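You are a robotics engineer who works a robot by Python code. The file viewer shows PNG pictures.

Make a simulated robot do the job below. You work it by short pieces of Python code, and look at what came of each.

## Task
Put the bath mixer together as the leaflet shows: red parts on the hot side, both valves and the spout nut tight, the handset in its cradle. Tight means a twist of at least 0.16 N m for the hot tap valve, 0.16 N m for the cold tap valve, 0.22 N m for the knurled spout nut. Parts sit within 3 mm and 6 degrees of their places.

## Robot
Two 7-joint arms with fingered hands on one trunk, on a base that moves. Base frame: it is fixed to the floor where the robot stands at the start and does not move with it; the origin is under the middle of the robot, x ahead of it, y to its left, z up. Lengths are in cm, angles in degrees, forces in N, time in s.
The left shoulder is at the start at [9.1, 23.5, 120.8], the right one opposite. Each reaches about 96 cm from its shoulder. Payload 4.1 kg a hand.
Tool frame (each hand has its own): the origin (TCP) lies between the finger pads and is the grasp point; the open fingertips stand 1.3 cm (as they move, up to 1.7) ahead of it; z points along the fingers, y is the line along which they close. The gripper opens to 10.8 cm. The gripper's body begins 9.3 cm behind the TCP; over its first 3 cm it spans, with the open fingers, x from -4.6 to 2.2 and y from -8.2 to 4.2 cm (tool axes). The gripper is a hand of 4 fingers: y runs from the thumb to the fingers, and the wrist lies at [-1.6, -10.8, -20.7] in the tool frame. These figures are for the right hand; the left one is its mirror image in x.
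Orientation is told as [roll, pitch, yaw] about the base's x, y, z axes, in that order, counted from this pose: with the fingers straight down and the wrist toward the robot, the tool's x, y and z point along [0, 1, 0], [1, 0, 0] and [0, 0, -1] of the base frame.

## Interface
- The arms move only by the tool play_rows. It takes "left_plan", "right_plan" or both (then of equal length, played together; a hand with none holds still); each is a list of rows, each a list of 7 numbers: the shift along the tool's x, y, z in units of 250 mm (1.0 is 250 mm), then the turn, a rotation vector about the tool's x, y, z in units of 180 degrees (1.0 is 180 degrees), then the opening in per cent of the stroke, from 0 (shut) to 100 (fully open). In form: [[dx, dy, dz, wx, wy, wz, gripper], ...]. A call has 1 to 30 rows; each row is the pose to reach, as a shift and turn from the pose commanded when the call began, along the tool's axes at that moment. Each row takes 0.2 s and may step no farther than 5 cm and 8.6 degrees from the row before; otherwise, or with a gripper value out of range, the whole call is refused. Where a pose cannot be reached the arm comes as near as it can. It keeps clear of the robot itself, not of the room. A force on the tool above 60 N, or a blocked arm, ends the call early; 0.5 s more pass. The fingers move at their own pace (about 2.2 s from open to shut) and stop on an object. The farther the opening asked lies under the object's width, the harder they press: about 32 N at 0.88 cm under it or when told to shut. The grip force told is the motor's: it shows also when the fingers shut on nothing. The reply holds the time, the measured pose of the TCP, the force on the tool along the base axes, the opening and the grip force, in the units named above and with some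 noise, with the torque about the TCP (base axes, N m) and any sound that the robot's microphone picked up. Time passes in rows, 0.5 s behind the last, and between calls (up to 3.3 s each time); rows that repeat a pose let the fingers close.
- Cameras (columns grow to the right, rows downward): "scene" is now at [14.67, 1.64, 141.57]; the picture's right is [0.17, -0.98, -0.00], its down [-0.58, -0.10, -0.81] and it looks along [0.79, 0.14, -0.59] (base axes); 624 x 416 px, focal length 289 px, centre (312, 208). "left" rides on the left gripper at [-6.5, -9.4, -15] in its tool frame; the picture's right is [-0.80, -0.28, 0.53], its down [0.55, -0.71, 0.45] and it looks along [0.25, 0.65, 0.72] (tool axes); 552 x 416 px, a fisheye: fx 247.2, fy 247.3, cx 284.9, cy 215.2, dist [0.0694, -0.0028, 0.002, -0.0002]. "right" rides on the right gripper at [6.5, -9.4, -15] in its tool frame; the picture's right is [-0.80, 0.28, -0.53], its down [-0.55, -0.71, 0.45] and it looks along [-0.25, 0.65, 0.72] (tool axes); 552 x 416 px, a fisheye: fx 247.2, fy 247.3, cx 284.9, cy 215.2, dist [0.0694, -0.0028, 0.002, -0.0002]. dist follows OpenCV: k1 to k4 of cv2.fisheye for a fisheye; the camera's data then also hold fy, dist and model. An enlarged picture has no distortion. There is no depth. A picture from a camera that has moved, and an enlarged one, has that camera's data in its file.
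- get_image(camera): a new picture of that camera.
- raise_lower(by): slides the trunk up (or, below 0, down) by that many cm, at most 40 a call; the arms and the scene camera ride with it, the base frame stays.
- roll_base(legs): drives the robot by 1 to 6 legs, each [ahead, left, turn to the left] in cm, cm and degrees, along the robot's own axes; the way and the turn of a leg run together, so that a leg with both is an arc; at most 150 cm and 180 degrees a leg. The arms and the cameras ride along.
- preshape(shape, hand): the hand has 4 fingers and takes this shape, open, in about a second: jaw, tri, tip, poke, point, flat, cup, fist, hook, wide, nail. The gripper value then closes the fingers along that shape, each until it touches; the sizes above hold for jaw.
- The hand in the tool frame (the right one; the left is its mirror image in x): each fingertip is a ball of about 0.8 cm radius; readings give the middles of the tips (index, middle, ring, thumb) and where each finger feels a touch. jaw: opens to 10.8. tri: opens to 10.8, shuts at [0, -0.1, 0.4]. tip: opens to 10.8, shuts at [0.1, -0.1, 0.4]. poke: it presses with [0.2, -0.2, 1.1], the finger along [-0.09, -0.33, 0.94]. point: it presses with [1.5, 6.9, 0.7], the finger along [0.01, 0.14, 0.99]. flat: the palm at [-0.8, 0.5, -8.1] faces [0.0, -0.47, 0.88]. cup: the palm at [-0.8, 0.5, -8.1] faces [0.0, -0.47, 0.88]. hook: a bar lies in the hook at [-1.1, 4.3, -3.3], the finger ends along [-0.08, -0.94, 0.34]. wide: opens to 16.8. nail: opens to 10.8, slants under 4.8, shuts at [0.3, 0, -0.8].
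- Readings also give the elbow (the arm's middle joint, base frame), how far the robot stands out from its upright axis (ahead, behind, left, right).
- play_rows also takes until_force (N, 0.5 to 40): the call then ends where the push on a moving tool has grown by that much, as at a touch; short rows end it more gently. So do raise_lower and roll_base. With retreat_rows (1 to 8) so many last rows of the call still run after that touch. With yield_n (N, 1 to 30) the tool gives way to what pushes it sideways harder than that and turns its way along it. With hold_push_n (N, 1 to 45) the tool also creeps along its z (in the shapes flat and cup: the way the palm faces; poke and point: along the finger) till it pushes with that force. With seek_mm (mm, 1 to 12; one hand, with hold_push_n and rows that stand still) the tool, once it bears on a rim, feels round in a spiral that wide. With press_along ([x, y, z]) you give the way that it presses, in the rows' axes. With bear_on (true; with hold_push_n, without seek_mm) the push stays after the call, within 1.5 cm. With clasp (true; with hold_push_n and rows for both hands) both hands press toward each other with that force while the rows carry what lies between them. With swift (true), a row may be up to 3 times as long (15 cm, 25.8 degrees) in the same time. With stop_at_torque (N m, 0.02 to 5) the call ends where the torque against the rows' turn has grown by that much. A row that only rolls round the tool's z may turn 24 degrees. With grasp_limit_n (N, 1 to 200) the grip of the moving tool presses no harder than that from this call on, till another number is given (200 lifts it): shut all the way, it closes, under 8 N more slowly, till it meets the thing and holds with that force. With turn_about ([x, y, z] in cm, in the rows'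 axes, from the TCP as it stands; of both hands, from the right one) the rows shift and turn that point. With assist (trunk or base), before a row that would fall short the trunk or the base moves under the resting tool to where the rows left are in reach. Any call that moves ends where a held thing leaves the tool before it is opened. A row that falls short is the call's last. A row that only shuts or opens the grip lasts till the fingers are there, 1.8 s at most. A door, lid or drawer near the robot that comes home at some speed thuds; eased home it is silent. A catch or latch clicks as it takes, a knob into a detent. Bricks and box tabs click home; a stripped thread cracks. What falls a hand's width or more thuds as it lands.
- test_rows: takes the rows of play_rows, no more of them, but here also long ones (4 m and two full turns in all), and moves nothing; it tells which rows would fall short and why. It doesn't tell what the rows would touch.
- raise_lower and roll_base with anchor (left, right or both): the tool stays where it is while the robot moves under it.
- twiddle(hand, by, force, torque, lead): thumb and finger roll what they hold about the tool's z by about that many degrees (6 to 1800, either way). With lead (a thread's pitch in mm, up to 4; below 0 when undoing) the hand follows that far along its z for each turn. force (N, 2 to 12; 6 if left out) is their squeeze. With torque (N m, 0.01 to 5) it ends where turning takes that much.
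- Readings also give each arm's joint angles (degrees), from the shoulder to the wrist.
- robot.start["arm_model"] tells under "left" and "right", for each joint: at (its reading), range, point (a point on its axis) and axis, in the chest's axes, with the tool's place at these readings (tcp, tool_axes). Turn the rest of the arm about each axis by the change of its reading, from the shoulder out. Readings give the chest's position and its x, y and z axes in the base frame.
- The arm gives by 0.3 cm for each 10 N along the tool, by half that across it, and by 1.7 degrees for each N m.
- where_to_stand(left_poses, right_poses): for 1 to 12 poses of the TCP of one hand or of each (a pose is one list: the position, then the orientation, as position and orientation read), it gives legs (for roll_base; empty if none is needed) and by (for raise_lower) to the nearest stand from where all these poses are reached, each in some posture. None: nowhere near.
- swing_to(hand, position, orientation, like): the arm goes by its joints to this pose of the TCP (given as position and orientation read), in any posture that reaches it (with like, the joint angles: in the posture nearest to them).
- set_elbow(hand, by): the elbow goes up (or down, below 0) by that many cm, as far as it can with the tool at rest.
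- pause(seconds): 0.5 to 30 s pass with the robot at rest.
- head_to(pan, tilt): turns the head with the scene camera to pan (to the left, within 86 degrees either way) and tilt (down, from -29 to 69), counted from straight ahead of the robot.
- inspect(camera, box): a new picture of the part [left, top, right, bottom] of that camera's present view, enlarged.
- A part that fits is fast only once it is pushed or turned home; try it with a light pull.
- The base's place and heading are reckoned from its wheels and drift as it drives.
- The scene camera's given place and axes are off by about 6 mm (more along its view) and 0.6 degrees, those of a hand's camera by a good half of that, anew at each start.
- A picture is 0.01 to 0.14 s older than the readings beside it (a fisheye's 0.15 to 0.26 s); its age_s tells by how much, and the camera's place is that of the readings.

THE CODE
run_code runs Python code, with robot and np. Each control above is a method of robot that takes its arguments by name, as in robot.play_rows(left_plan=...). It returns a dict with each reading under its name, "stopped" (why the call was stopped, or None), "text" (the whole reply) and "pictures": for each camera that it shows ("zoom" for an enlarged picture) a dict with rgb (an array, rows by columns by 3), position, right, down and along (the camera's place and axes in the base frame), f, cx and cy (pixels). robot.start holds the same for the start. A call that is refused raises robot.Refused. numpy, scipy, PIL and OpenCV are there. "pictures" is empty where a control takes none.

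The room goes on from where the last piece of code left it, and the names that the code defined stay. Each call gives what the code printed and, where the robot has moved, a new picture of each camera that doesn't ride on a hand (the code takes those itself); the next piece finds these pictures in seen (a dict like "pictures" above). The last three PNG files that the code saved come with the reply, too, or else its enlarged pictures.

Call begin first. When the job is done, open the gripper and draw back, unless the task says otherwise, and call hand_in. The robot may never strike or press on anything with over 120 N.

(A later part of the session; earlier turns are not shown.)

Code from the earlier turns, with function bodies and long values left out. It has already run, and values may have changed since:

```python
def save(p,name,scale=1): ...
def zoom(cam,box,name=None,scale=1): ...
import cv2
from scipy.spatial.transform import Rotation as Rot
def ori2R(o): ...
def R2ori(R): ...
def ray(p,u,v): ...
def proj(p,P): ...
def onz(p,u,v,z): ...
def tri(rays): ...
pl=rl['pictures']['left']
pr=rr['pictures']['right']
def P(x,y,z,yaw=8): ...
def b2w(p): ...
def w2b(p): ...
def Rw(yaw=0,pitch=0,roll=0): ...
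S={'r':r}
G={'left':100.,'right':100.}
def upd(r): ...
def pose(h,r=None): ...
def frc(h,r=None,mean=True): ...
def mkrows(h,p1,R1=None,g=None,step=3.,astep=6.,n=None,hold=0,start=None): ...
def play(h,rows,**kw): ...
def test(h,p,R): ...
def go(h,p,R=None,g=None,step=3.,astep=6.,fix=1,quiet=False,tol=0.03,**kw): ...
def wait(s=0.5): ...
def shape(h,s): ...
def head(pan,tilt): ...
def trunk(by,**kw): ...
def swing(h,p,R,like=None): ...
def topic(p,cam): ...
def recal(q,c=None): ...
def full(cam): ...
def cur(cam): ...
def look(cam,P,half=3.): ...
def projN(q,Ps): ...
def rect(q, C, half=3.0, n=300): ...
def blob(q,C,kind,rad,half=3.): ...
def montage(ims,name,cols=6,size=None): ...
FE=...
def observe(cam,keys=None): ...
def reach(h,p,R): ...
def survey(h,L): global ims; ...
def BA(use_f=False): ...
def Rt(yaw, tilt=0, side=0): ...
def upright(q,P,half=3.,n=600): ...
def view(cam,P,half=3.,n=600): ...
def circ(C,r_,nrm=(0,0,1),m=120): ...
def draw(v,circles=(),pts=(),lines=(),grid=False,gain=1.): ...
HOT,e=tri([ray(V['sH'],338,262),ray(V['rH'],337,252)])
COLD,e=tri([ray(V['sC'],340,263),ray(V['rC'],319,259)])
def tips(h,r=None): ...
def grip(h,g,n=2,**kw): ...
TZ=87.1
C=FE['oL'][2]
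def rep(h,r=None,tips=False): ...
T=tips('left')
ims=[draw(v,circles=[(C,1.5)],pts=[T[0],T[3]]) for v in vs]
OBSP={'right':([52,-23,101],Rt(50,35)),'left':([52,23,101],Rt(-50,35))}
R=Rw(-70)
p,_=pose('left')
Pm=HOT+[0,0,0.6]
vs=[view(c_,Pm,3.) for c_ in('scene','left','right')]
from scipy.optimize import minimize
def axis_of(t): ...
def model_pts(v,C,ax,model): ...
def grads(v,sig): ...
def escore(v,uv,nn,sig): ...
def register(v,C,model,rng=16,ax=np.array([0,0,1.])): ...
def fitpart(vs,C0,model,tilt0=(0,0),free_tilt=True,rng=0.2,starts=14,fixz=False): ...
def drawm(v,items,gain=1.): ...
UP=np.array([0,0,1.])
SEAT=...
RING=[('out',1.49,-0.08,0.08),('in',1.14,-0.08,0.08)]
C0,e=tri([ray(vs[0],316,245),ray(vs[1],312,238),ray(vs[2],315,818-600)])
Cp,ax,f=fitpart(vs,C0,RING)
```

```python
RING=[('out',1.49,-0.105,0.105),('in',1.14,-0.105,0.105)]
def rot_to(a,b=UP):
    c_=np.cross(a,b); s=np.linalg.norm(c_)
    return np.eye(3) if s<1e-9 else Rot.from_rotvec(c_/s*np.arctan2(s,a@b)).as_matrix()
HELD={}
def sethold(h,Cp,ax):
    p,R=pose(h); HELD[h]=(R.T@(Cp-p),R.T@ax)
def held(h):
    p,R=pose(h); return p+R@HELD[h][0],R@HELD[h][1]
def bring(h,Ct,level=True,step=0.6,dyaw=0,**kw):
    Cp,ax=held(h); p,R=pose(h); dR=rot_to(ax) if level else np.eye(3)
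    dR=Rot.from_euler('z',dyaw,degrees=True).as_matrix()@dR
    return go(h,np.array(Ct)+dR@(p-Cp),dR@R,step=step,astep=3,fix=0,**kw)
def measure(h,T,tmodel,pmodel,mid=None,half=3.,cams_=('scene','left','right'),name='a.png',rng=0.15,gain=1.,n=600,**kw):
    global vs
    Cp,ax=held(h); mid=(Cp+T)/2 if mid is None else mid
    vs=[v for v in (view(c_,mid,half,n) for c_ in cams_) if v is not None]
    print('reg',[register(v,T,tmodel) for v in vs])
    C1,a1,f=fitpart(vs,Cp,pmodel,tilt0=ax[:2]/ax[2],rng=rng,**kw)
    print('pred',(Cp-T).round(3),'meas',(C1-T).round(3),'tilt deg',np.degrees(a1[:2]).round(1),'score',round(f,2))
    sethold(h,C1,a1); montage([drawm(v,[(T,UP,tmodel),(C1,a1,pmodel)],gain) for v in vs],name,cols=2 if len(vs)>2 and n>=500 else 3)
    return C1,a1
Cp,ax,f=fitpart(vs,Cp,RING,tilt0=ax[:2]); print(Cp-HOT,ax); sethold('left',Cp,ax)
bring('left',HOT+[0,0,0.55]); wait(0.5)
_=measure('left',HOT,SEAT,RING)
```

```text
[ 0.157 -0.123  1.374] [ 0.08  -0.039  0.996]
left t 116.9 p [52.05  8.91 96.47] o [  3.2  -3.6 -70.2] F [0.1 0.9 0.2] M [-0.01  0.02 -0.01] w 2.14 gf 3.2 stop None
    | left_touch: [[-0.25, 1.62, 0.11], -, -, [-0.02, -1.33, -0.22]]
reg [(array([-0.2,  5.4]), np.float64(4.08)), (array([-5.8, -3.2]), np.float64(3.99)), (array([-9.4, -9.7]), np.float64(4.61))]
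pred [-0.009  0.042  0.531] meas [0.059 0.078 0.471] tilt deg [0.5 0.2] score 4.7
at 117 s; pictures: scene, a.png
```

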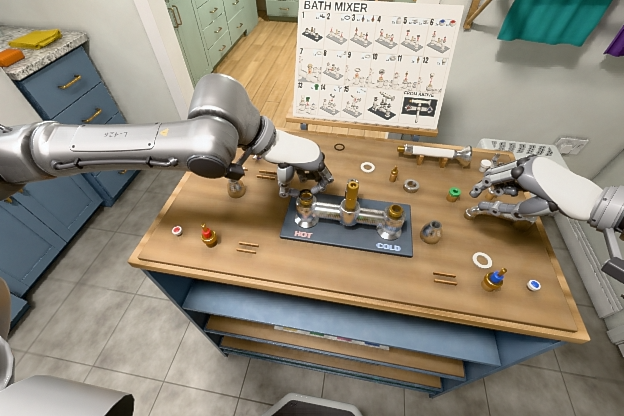

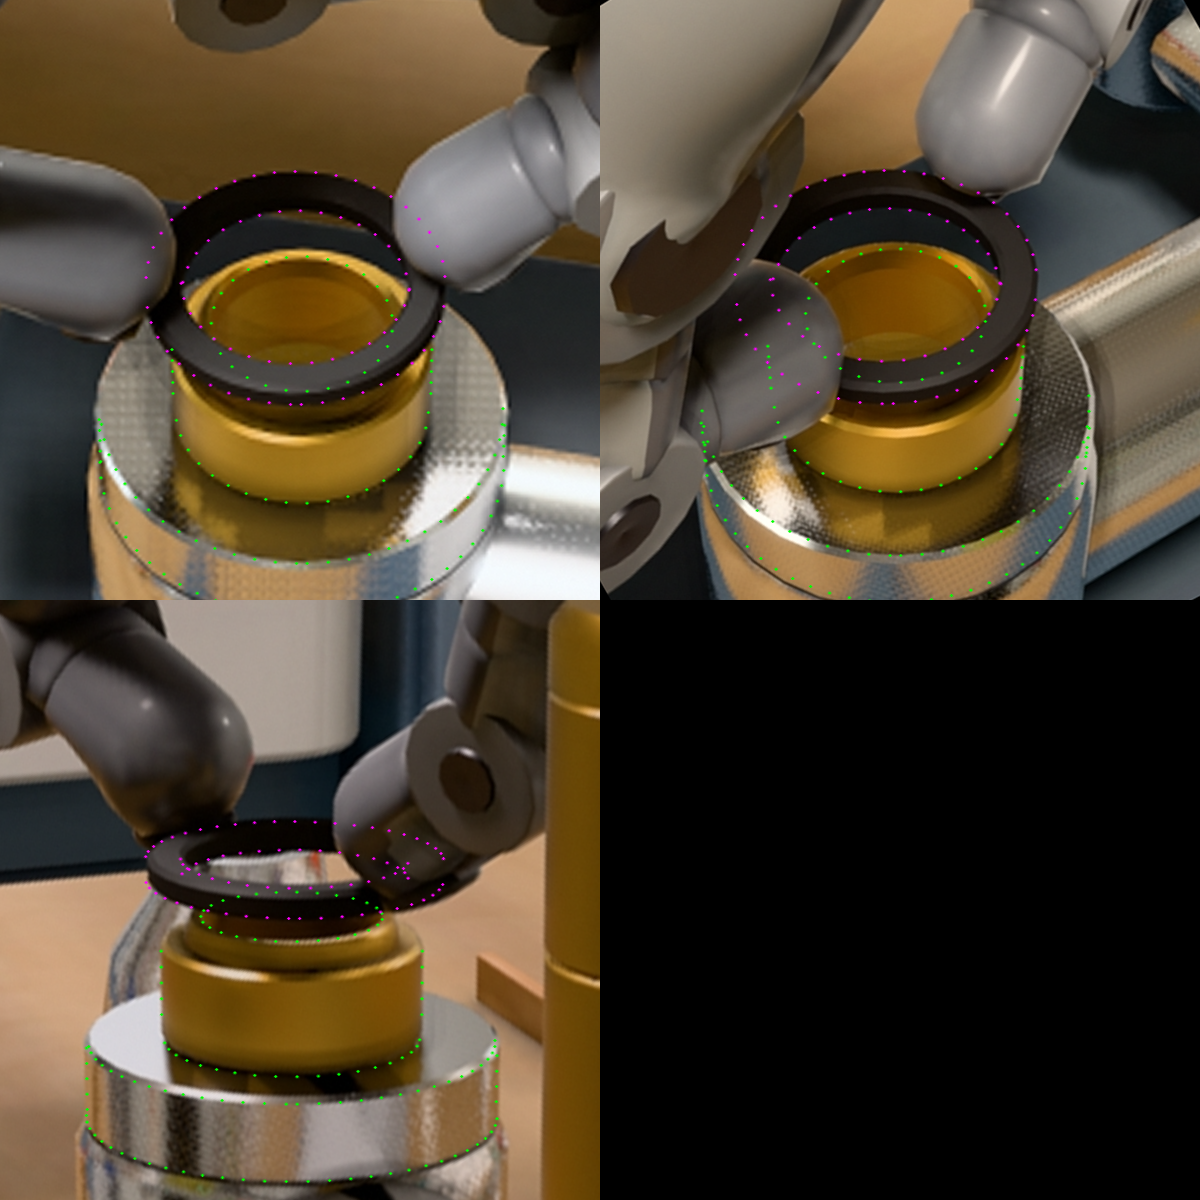

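```python
def rel(h,d,n=1,hold=1,g=None,**kw):
    p,R=pose(h); return play(h,mkrows(h,p+np.array(d,float),R,g=g,n=n,hold=hold),**kw)
import io,contextlib
def quiet(f,*a,**k):
    with contextlib.redirect_stdout(io.StringIO()): return f(*a,**k)
Cprev=held('left')[0]
for d in([-0.06,-0.08,0],[0,0,0],[0,0,0.2],[0.1,0,0],[-0.1,0,0],[0,0,-0.2]):
    p0,R0_=pose('left'); rel('left',d); wait(0.5); p1,R1_=pose('left')
    C1,a1=quiet(measure,'left',HOT,SEAT,RING,cams_=('scene','right'),free_tilt=False,starts=4)
    print('cmd',d,'read',(p1-p0).round(3),R2ori(R1_).round(1),'seen',(C1-Cprev).round(3),'now',(C1-HOT).round(3)); Cprev=C1
```

```text
cmd [-0.06, -0.08, 0] read [ 0.017 -0.023 -0.02 ] [  3.2  -3.6 -70.2] seen [-0.092 -0.105  0.033] now [-0.033 -0.028  0.504]
cmd [0, 0, 0] read [0. 0. 0.] [  3.2  -3.6 -70.2] seen [ 0.007  0.002 -0.002] now [-0.026 -0.026  0.502]
cmd [0, 0, 0.2] read [ 0.03  -0.005  0.25 ] [  3.2  -3.6 -70.2] seen [-0.024  0.018  0.243] now [-0.049 -0.007  0.744]
cmd [0.1, 0, 0] read [ 0.132 -0.062  0.03 ] [  3.2  -3.6 -70.2] seen [ 0.107 -0.053  0.053] now [ 0.058 -0.061  0.797]
cmd [-0.1, 0, 0] read [-0.164 -0.014  0.01 ] [  3.2  -3.6 -70.2] seen [-0.116  0.006  0.024] now [-0.058 -0.054  0.821]
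cmd [0, 0, -0.2] read [ 0.079  0.048 -0.21 ] [  3.2  -3.6 -70.2] seen [-0.007  0.029 -0.271] now [-0.065 -0.026  0.55 ]
at 124 s; pictures: scene, a.png
```

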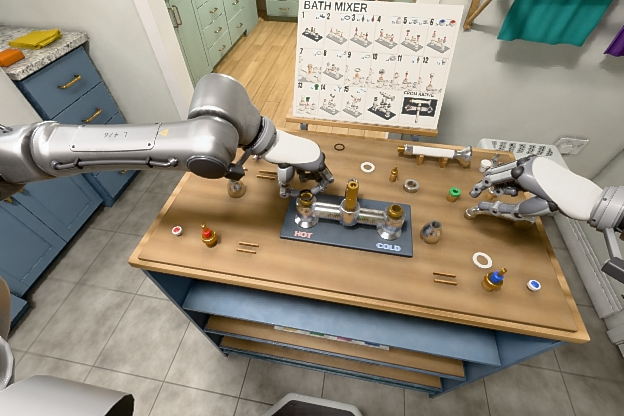

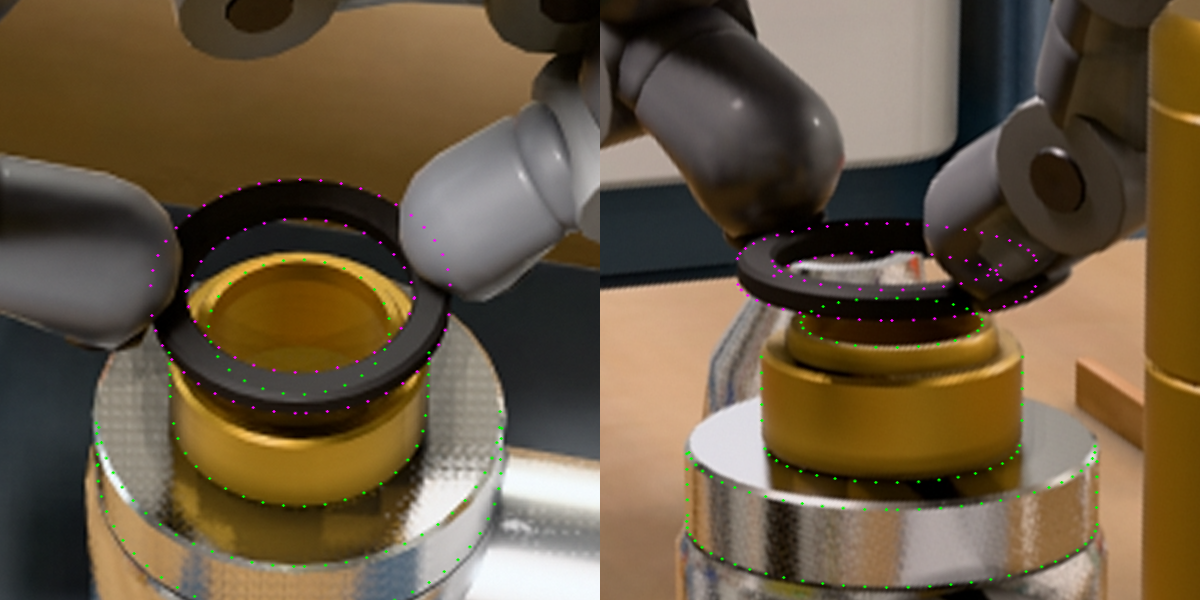

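```python
rel('left',[0.055,0.025,-0.3],n=2); wait(.5)
C1,a1=measure('left',HOT,SEAT,RING,starts=6)
d=HOT-C1
if np.hypot(*d[:2])<0.09:
    rel('left',[d[0],d[1],d[2]-0.15],n=5,until_force=2); rep('left'); wait(.5)
    C1,a1=measure('left',HOT,SEAT,RING,starts=6,name='b.png')
```

```text
reg [(array([0.1, 3.6]), np.float64(4.08)), (array([8.6, 6.9]), np.float64(3.8)), (array([-6.8, -6.9]), np.float64(4.73))]
pred [0.045 0.027 0.22 ] meas [0.06  0.002 0.246] tilt deg [0.7 0.2] score 4.51
left t 126.4 p [52.16  8.9  95.87] o [  3.2  -3.6 -70.2] F [0.4 0.5 0.9] M [-0.04 -0.    0.  ] w 2.15 gf 3.0 stop None
    | left_touch: [[-0.3, 1.62, 0.05], -, -, [0.0, -1.32, -0.07]]
reg [(array([-0.5,  8.6]), np.float64(4.57)), (array([10.2, 17. ]), np.float64(3.78)), (array([-6. , -7.2]), np.float64(4.43))]
pred [-0.057  0.031 -0.084] meas [-0.071 -0.037 -0.067] tilt deg [-0.6 -0.5] score 4.71
at 127 s; pictures: scene, a.png, b.png
```

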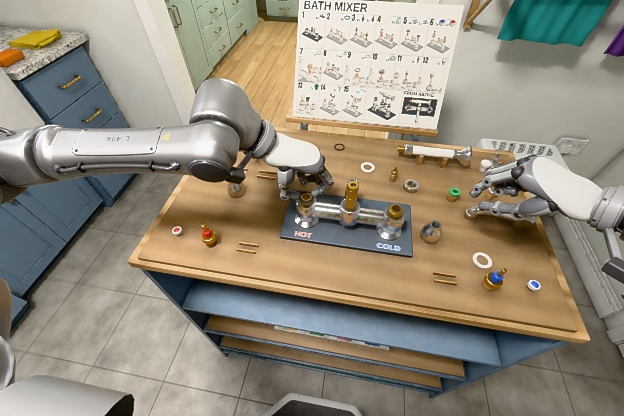

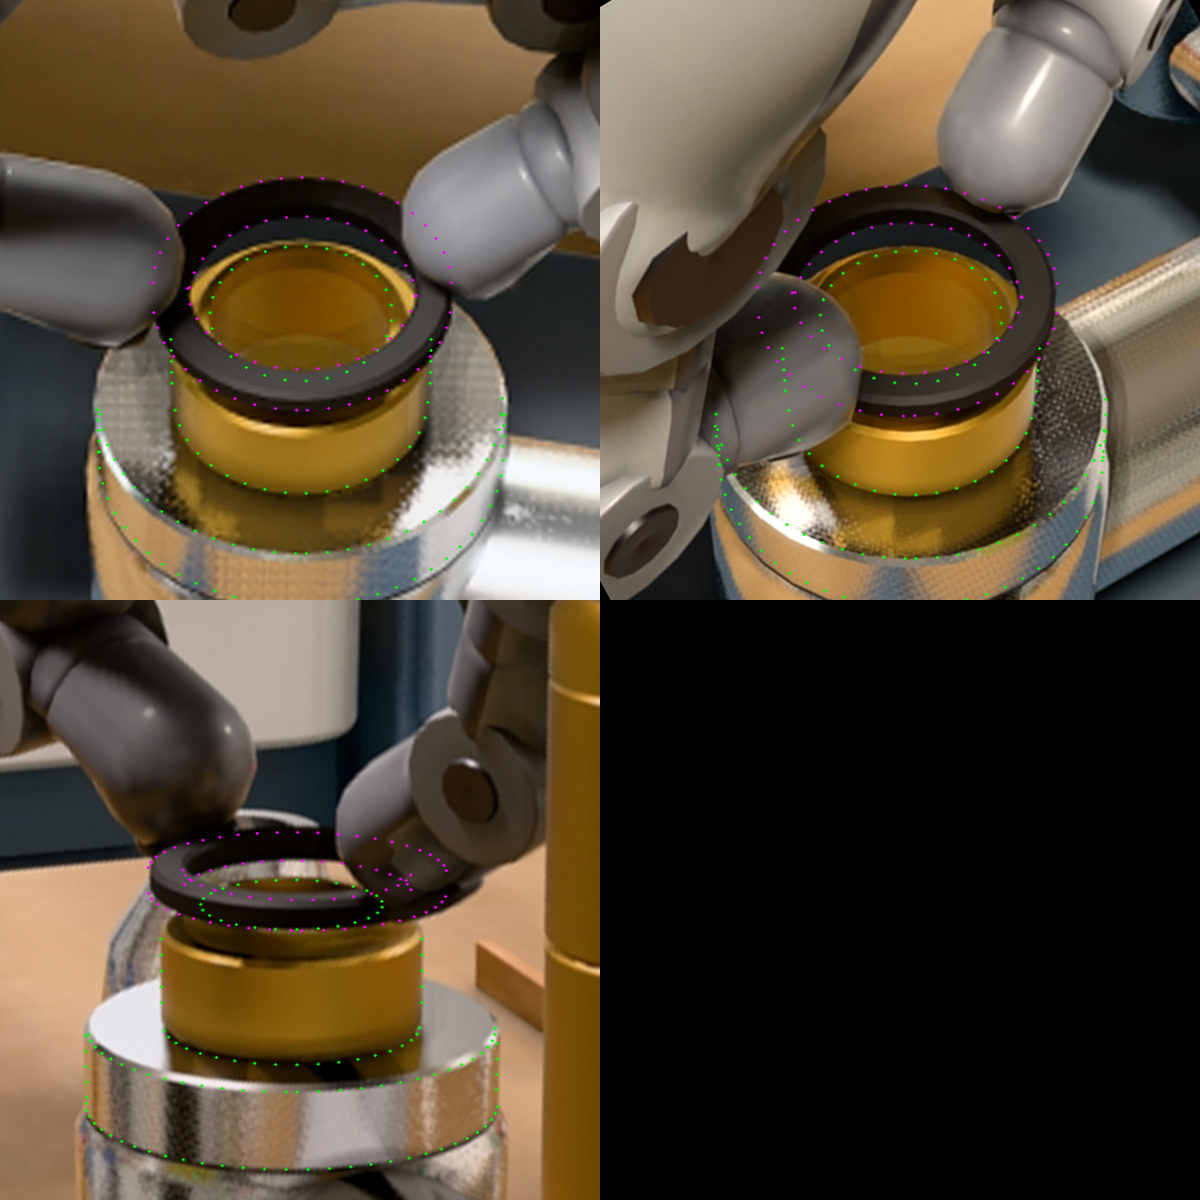

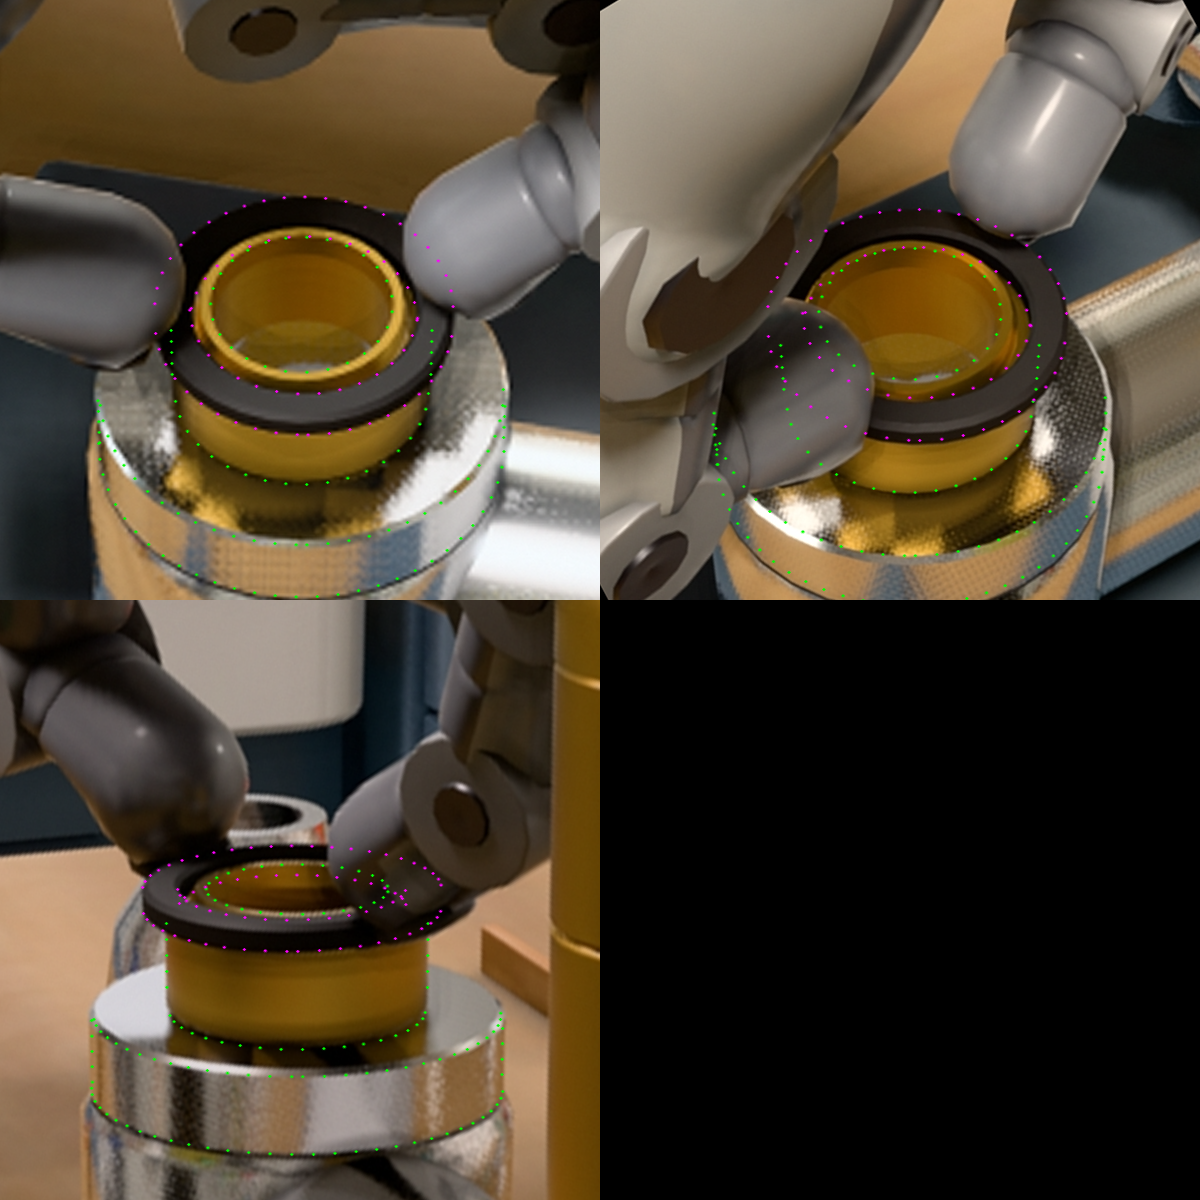

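```python
rel('left',[0.02,0.01,-0.04],n=1)
play('left',[[0,0,0,0,0,0,g] for g in (20,24,28,32,36,38)]); rep('left')
rel('left',[0,0,5],n=5); wait(.5)
def check(T,tmodel,C0,pmodel,cams_=('scene','left','right'),half=3.,mid=None,name='a.png',rng=0.12,gain=1.,n=600,**kw):
    global vs
    mid=(np.array(C0)+T)/2 if mid is None else mid
    vs=[v for v in (view(c_,mid,half,n) for c_ in cams_) if v is not None]
    print('reg',[register(v,T,tmodel) for v in vs])
    C1,a1,f=fitpart(vs,C0,pmodel,rng=rng,starts=6,**kw)
    print('meas',(C1-T).round(3),'tilt deg',np.degrees(a1[:2]).round(1),'score',round(f,2))
    montage([drawm(v,[(T,UP,tmodel),(C1,a1,pmodel)],gain) for v in vs],name,cols=2 if len(vs)>2 and n>=500 else 3); return C1,a1
_=check(HOT,SEAT,HOT+[0,0,-0.12],RING,cams_=('scene','right'))
```

```text
left t 129.7 p [52.09  8.85 95.74] o [  3.2  -3.6 -70.2] F [ 0.3 -0.   0.3] M [-0.02  0.01  0.  ] w 3.91 gf 0.1 stop None
reg [(array([0. , 9.3]), np.float64(4.55)), (array([-6.8, -6.5]), np.float64(5.3))]
meas [-0.056 -0.018 -0.075] tilt deg [ 0.1 -0.5] score 5.74
at 132 s; pictures: scene, a.png
```

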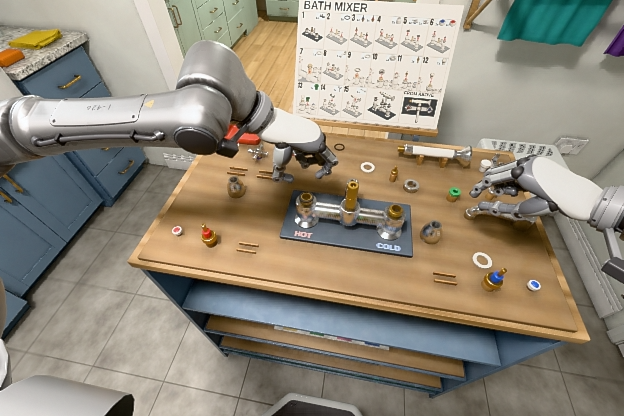

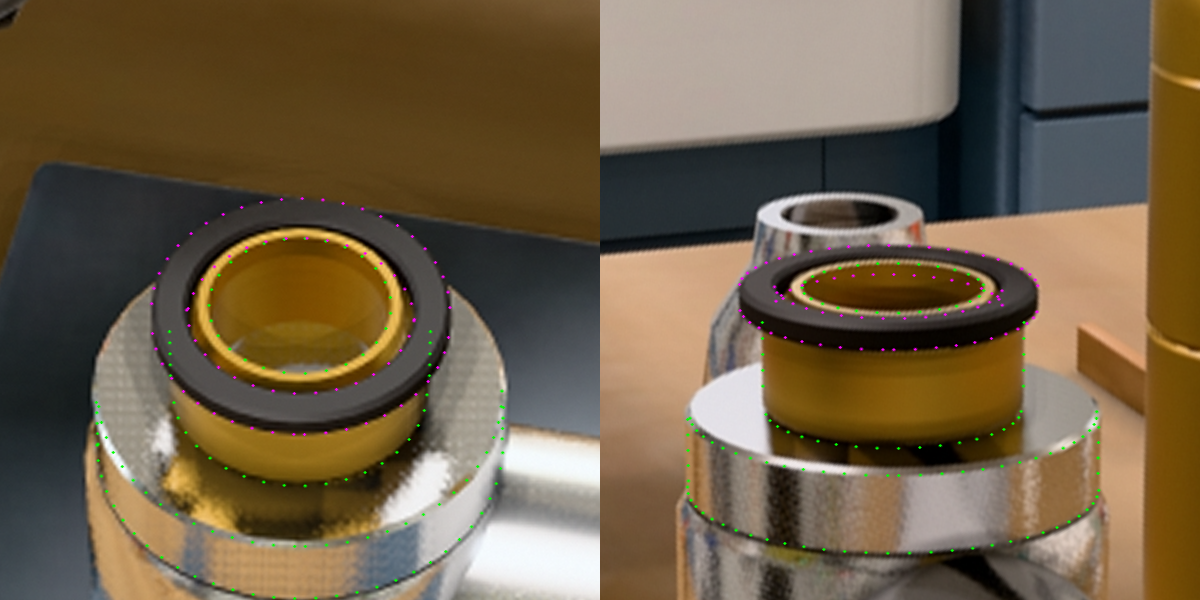

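```python
print(HELD['left'])
plw=topic(pl,'left'); prw=topic(pr,'right'); print('ledge',tri([ray(plw,590/2,350/2),ray(prw,260/2,152/2)]),'leaf top',tri([ray(plw,672/2,27/2),ray(prw,596/2,108/2)]))
def lift(h,z,step=2.): 
    p,R=pose(h); return go(h,[p[0],p[1],z],R,step=step,fix=0,quiet=True)
lift('left',106); grip('left',10)
if reach('left',*OBSP['left']): go('left',[52,23,106],OBSP['left'][1],fix=0,quiet=True); go('left',*OBSP['left'],fix=0)
lift('right',110); shape('right','nail'); grip('right',38)
C=FE['oB'][2]; R=Rw(55)
for yaw in (30,55,70): print(yaw,reach('right',[C[0],C[1],TZ],Rw(yaw)))
```

```text
(array([-0.109,  0.261,  0.122]), array([ 0.043,  0.066, -0.997]))
ledge (array([88.996, 20.939, 89.107]), [0.15635848623286297, 0.15635848623286094]) leaf top (array([103.596, -22.395, 116.274]), [0.3730630131751726, 0.37306301317516943])
left t 137.5 p [ 52.14  23.23 101.09] o [  0.1 -34.7 -50.2] F [-0.9 -0.7 -0.8] M [ 0.    0.01 -0.01] w 1.16 gf 0.1 stop None
30 True
55 True
70 True
at 142 s; pictures: scene
```

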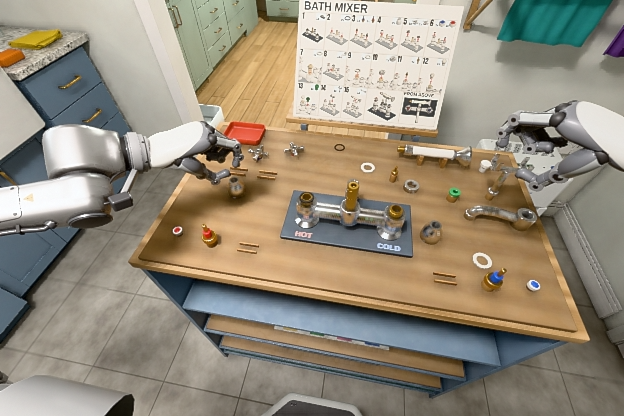

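```python
def hover_flat(h,C,yaw,rad,zs=108):
    R=Rw(yaw); sg=1 if h=='right' else -1
    tgt=np.array([C[0],C[1],TZ+0.55])-R@np.array([0.1*sg,0.0,0])
    go(h,[tgt[0],tgt[1],zs],R,fix=0,quiet=True); go(h,[tgt[0],tgt[1],TZ+4],R,step=2,fix=0,quiet=True)
    go(h,tgt,R,step=0.8,fix=0,until_force=4); wait(.5); T=tips(h)
    vs=[view(c_,[C[0],C[1],TZ+.5],3.5) for c_ in('scene',h)]
    montage([draw(v,circles=[(C,rad)],pts=[T[0],T[3],(T[0]+T[3])/2*[1,1,0]+[0,0,C[2]]]) for v in vs if v is not None],'a.png'); rep(h,tips=True); print(S['r'][h+'_elbow'])
head(0,48)
hover_flat('right',C,55,1.5,zs=110)
```

```text
right t 151.3 p [80.18  4.21 87.61] o [-0.1  0.3 54.9] F [-0.3  0.5  1.5] M [0.02 0.01 0.  ] w 4.07 gf 0.1 stop None
right t 151.9 p [80.17  4.21 87.63] o [-0.1  0.3 54.9] F [-0.   0.4 -0.2] M [-0.02 -0.01  0.  ] w 4.07 gf 0.1 stop None
    tips [[0.06, 2.88, -0.68], [-0.92, -0.44, -5.06], [-2.71, -0.76, -5.99], [-0.12, -2.93, -0.9]] q [80.4, 21.4, -79.7, 57.5, 90.5, -42.4, -5.3]
[74.59, -18.22, 115.26]
at 152 s; pictures: scene, a.png
```

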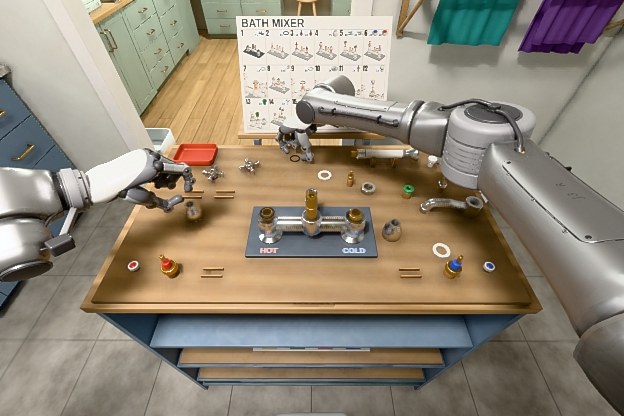

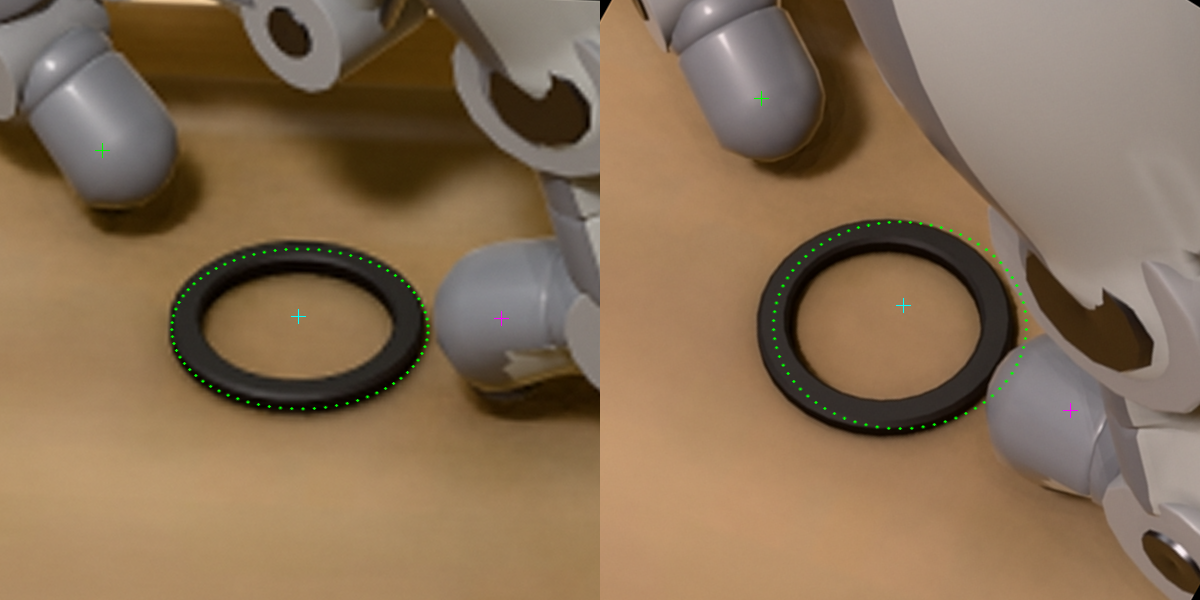

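```python
def centre_on(h,C,model,want,half=3.5):
    v=view(h,C,half); C1,a1,f=fitpart([v],C,model,free_tilt=False,fixz=True,rng=0.25,starts=6)
    p,R=pose(h); loc=R.T@(C1-p); print('in tool',loc.round(2),'score',round(f,2),'world',C1.round(2))
    d=R@np.array([loc[0]-want[0],loc[1]-want[1],0]); d[2]=0
    return d,drawm(v,[(C1,UP,model)])
def pinch_flat(h,lim=5):
    g=G[h]; play(h,[[0,0,0,0,0,0,g]]*7,hold_push_n=3); rep(h)
    play(h,[[0,0,0,0,0,0,0.]]*10,hold_push_n=3,grasp_limit_n=lim); rep(h)
    play(h,[[0,0,-0.8*i/25,0,0,0,0.] for i in range(1,5)]); wait(.5); rep(h,tips=True)
C=np.array([C[0],C[1],87.22])
d,im=centre_on('right',C,RING,(0.1,0.0)); rel('right',d); wait(.5)
d,im=centre_on('right',C,RING,(0.1,0.0))
if np.linalg.norm(d)>0.08: rel('right',d)
pinch_flat('right')
p,R=pose('right'); vs=[view('scene',p,3.5),view('right',p,3.5)]
montage([im]+[draw(v,pts=[p]) for v in vs],'a.png',cols=3,size=(420,420))
```

```text
in tool [ 0.31 -0.11  0.41] score 7.37 world [79.85  4.29 87.22]
in tool [ 0.08 -0.11  0.47] score 7.23 world [79.91  4.33 87.22]
right t 154.9 p [79.97  4.14 87.29] o [-0.1  0.2 54.9] F [ 0.2 -0.1  1.4] M [ 0.08 -0.03 -0.01] w 4.06 gf 0.1 stop None
    | right_touch: [[0.44, 2.56, 0.08], -, -, -]
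right t 158.1 p [79.96  4.12 87.31] o [-0.1  0.3 54.9] F [0.3 0.4 3. ] M [-0.01  0.01 -0.01] w 2.18 gf 4.7 stop None
    | right_touch: [[0.1, 1.67, -0.15], -, -, [0.19, -1.49, -0.02]]
right t 159.8 p [79.98  4.17 90.49] o [ 0.1  0.3 54.9] F [ 0.1 -0.   0.1] M [ 0.04 -0.01  0.04] w 2.16 gf 3.4 stop None
    | right_touch: [[0.01, 1.53, -0.02], -, -, [0.22, -1.42, -0.03]]
    tips [[0.11, 1.96, -0.72], [-0.94, -0.32, -5.77], [-2.75, -0.62, -6.6], [0.05, -1.8, -0.89]] q [81.9, 23.4, -78.8, 60.9, 89.7, -44.3, -2.8]
at 160 s; pictures: scene, a.png
```

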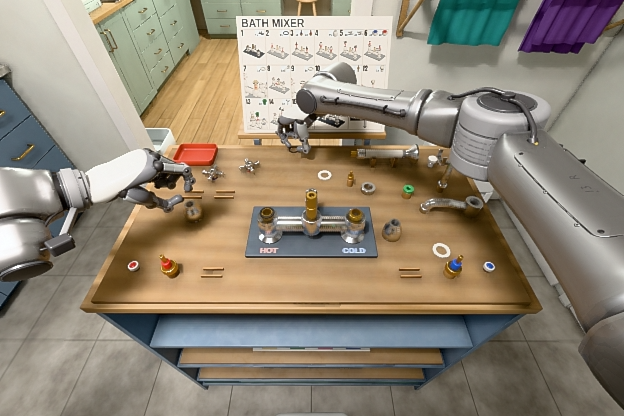

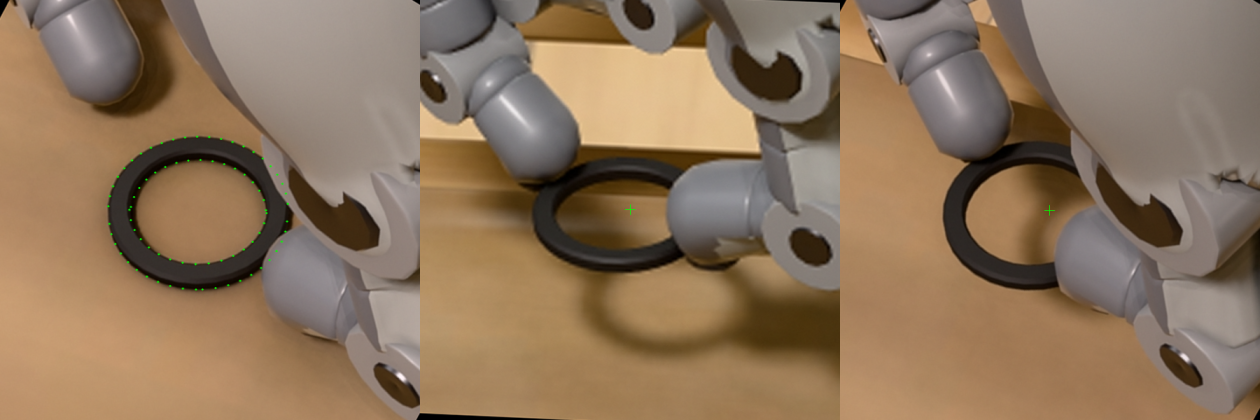

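```python
HELD['right']=(np.array([0.2,0.1,0.05]),np.array([0,0,-1.]))
lift('right',105,step=1.5); R=Rw(70)
go('right',[COLD[0],COLD[1],105],R,step=2,fix=0,quiet=True)
go('right',[COLD[0],COLD[1],98.5],R,step=1.2,fix=0,quiet=True)
bring('right',COLD+[0,0,1.3]); head(-10,50); wait(.5)
_=measure('right',COLD,SEAT,RING,rng=0.25)
```

```text
right t 168.9 p [52.02 -9.66 97.17] o [ 0.4  0.  70.2] F [-0.8 -0.7 -0.1] M [-0.04  0.03 -0.01] w 1.97 gf 2.9 stop None
    | right_touch: [[0.08, 1.59, 0.07], -, -, [0.19, -1.32, 0.01]]
reg [(array([0.1, 2.7]), np.float64(3.76)), (array([14.4, -4. ]), np.float64(4.35)), (array([-16.1,   7.5]), np.float64(3.8))]
pred [-0.133 -0.115  1.254] meas [ 0.135 -0.125  1.194] tilt deg [0.6 2.1] score 4.87
at 171 s; pictures: scene, a.png
```

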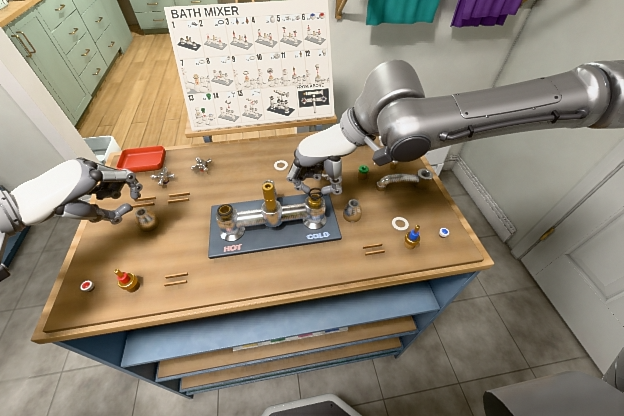

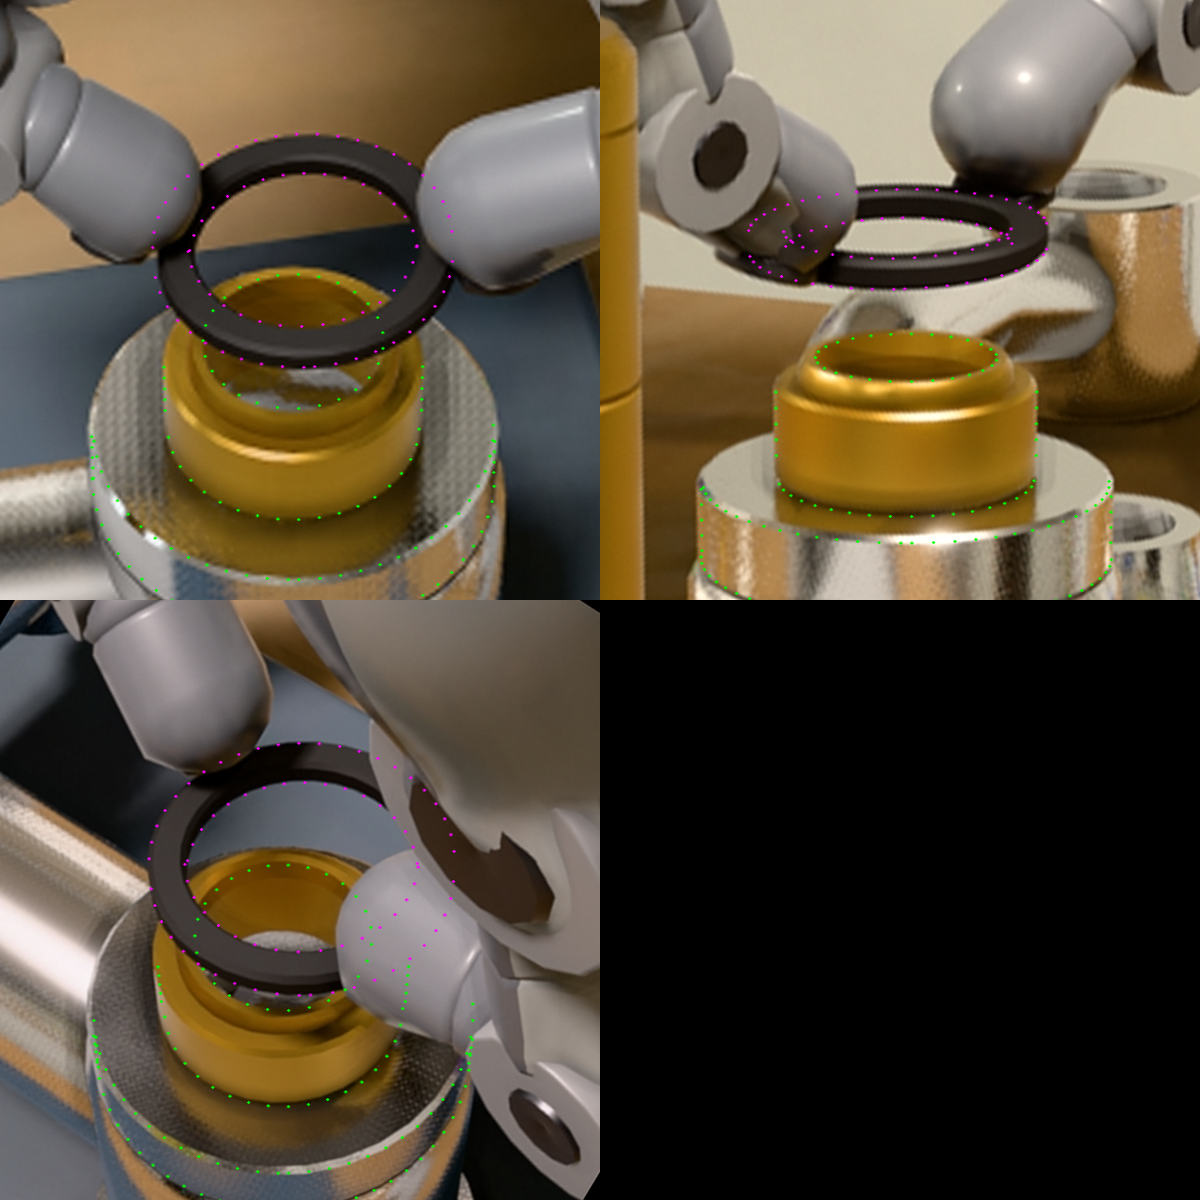

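```python
register.__defaults__=(26,UP)
def servo(h,T,tmodel,pmodel,dz,tol=0.05,iters=4,level=True,**kw):
    for i in range(iters):
        Cp,ax=held(h); d=T+[0,0,dz]-Cp; tl=np.degrees(np.hypot(*ax[:2]))
        if i>0 and np.hypot(*d[:2])<tol and abs(d[2])<0.12 and (tl<1.5 or not level): return True
        if level and tl>1.2: bring(h,T+[0,0,dz],quiet=True)
        else: rel(h,d,n=max(1,int(np.linalg.norm(d)/0.4)))
        wait(.5); measure(h,T,tmodel,pmodel,starts=6,**kw)
    Cp,ax=held(h); return np.hypot(*(T-Cp)[:2])<tol*1.5
servo('right',COLD,SEAT,RING,0.55,iters=1)
ok=servo('right',COLD,SEAT,RING,0.27); print(ok)
if ok:
    d=COLD-held('right')[0]
    rel('right',[d[0]*.7,d[1]*.7,d[2]-0.15],n=5,until_force=2); rep('right'); wait(.5)
    C1,a1=measure('right',COLD,SEAT,RING,starts=6)
```

```text
reg [(array([-0.1,  1.8]), np.float64(3.86)), (array([15.4, -4.5]), np.float64(4.44)), (array([-17.6,  -6.1]), np.float64(3.58))]
pred [0.162 0.036 0.522] meas [ 0.026 -0.041  0.503] tilt deg [-1.7  2.7] score 4.38
reg [(array([-0.1,  0.4]), np.float64(3.78)), (array([14.9, -3.3]), np.float64(4.27)), (array([-16. ,  -3.3]), np.float64(3.58))]
pred [-0.024 -0.008  0.278] meas [-0.059  0.002  0.323] tilt deg [ 1.4 -2.3] score 4.45
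reg [(array([-0.5,  0.1]), np.float64(3.76)), (array([14.7, -3.7]), np.float64(4.43)), (array([-16.5,  -9.5]), np.float64(3.63))]
pred [ 0.004 -0.001  0.308] meas [ 0.046 -0.009  0.231] tilt deg [-1.   1.7] score 4.38
reg [(array([-0.6,  0.7]), np.float64(3.84)), (array([16.7, -4. ]), np.float64(4.37)), (array([-17.6,   0.5]), np.float64(3.73))]
pred [ 0.019 -0.091  0.254] meas [ 0.056 -0.087  0.315] tilt deg [ 1.  -1.6] score 4.58
reg [(array([-0.3,  0.8]), np.float64(3.77)), (array([14.7, -4.1]), np.float64(4.5)), (array([-1.9, -3.9]), np.float64(3.5))]
pred [0.04  0.177 0.363] meas [0.013 0.073 0.27 ] tilt deg [-0.3  0.1] score 4.43
True
right t 177.8 p [51.9  -9.53 95.89] o [ 0.7 -2.6 70.2] F [0.6 0.2 1.3] M [-0.   -0.01  0.04] w 2.02 gf 2.7 stop None
    | right_touch: [[0.17, 1.63, 0.14], -, -, [0.36, -1.43, -0.04]]
reg [(array([-0.3,  2.5]), np.float64(3.97)), (array([15.5, -3.5]), np.float64(4.27)), (array([-12.2,  18.2]), np.float64(3.65))]
pred [-0.085 -0.154 -0.17 ] meas [-0.041  0.059 -0.126] tilt deg [ 0.4 -1.1] score 4.49
at 178 s; pictures: scene, a.png
```

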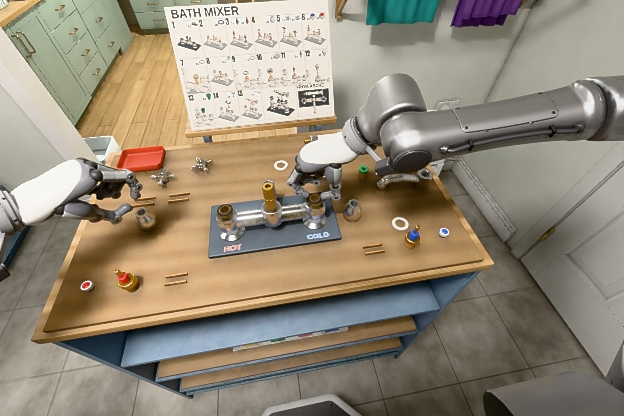

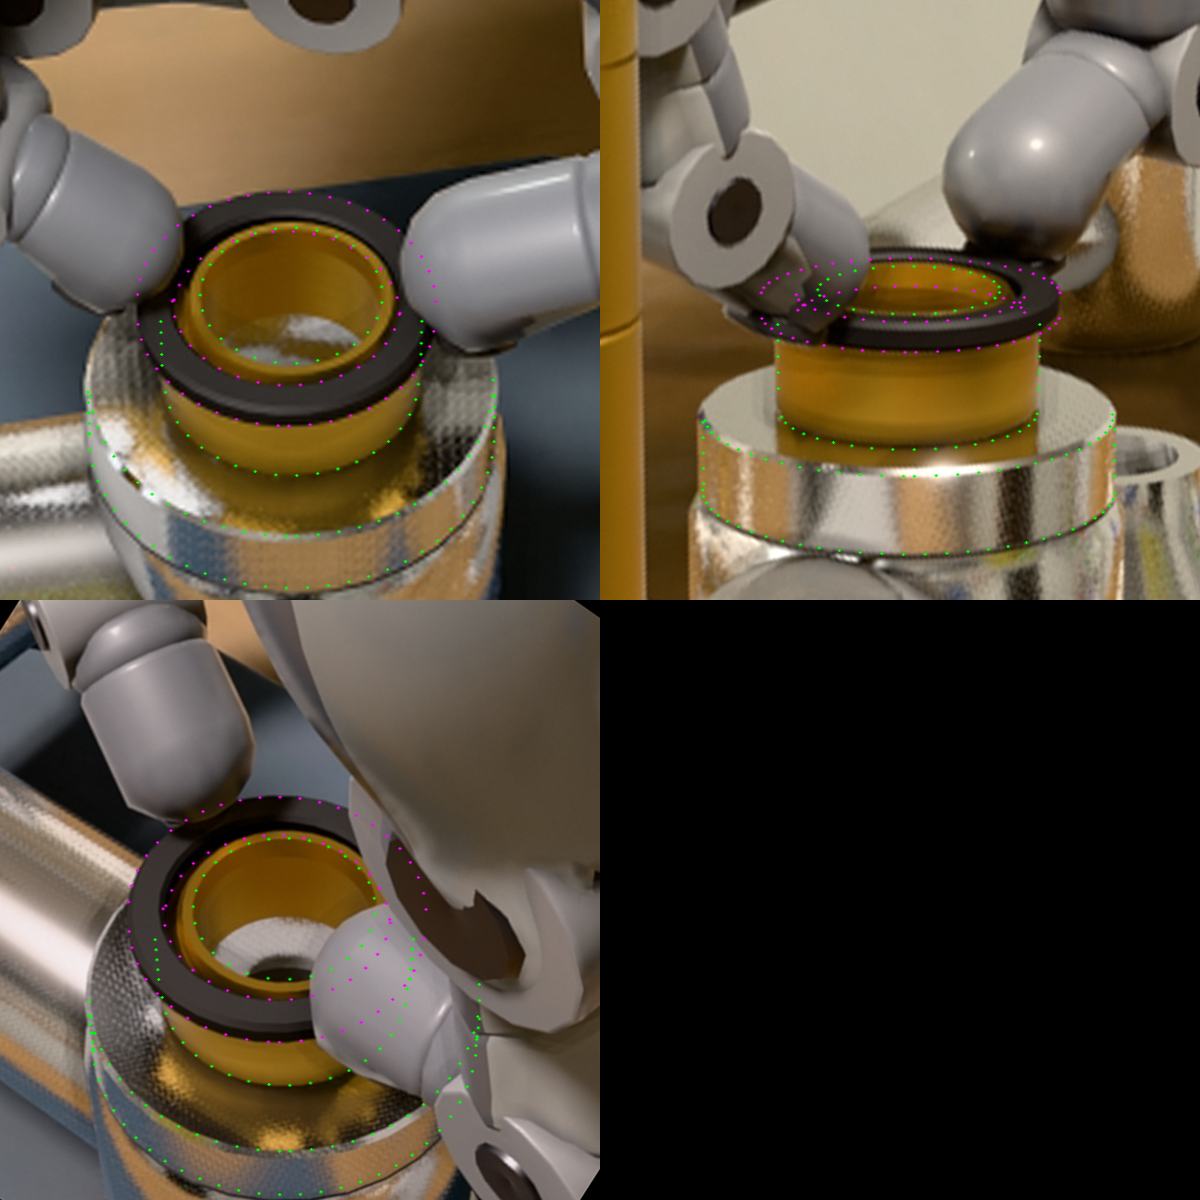

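```python
play('right',[[0,0,0,0,0,0,g] for g in (19,23,28,32,36,38)])
rel('right',[0,0,5],n=5); wait(.5)
_=check(COLD,SEAT,COLD+[0,0,-0.1],RING,cams_=('scene','left'))
lift('right',108); grip('right',10)
# look at the red valve with the right camera, from a low angle
if reach('right',[48,-2,108],Rt(80,35)): go('right',[48,-2,108],Rt(80,35),fix=0)
head(15,52); wait(.5)
VR=np.array([43.8,27.9,90.5])
vs=[view('scene',VR,4.5),view('right',VR,4.5),view('left',VR,4.5)]
montage([draw(v,pts=[VR]) for v in vs if v is not None],'b.png',cols=2)
```

```text
reg [(array([0.4, 6.2]), np.float64(4.04)), (array([14.9, -3.4]), np.float64(4.68))]
meas [-0.024  0.047 -0.077] tilt deg [-0.4  0.9] score 5.43
right t 187.2 p [ 47.94  -1.89 107.95] o [  0.3 -35.1  79.8] F [-0.2  0.1  0.3] M [-0.01 -0.03 -0.03] w 1.05 gf 0.0 stop None
at 189 s; pictures: scene, a.png, b.png
```

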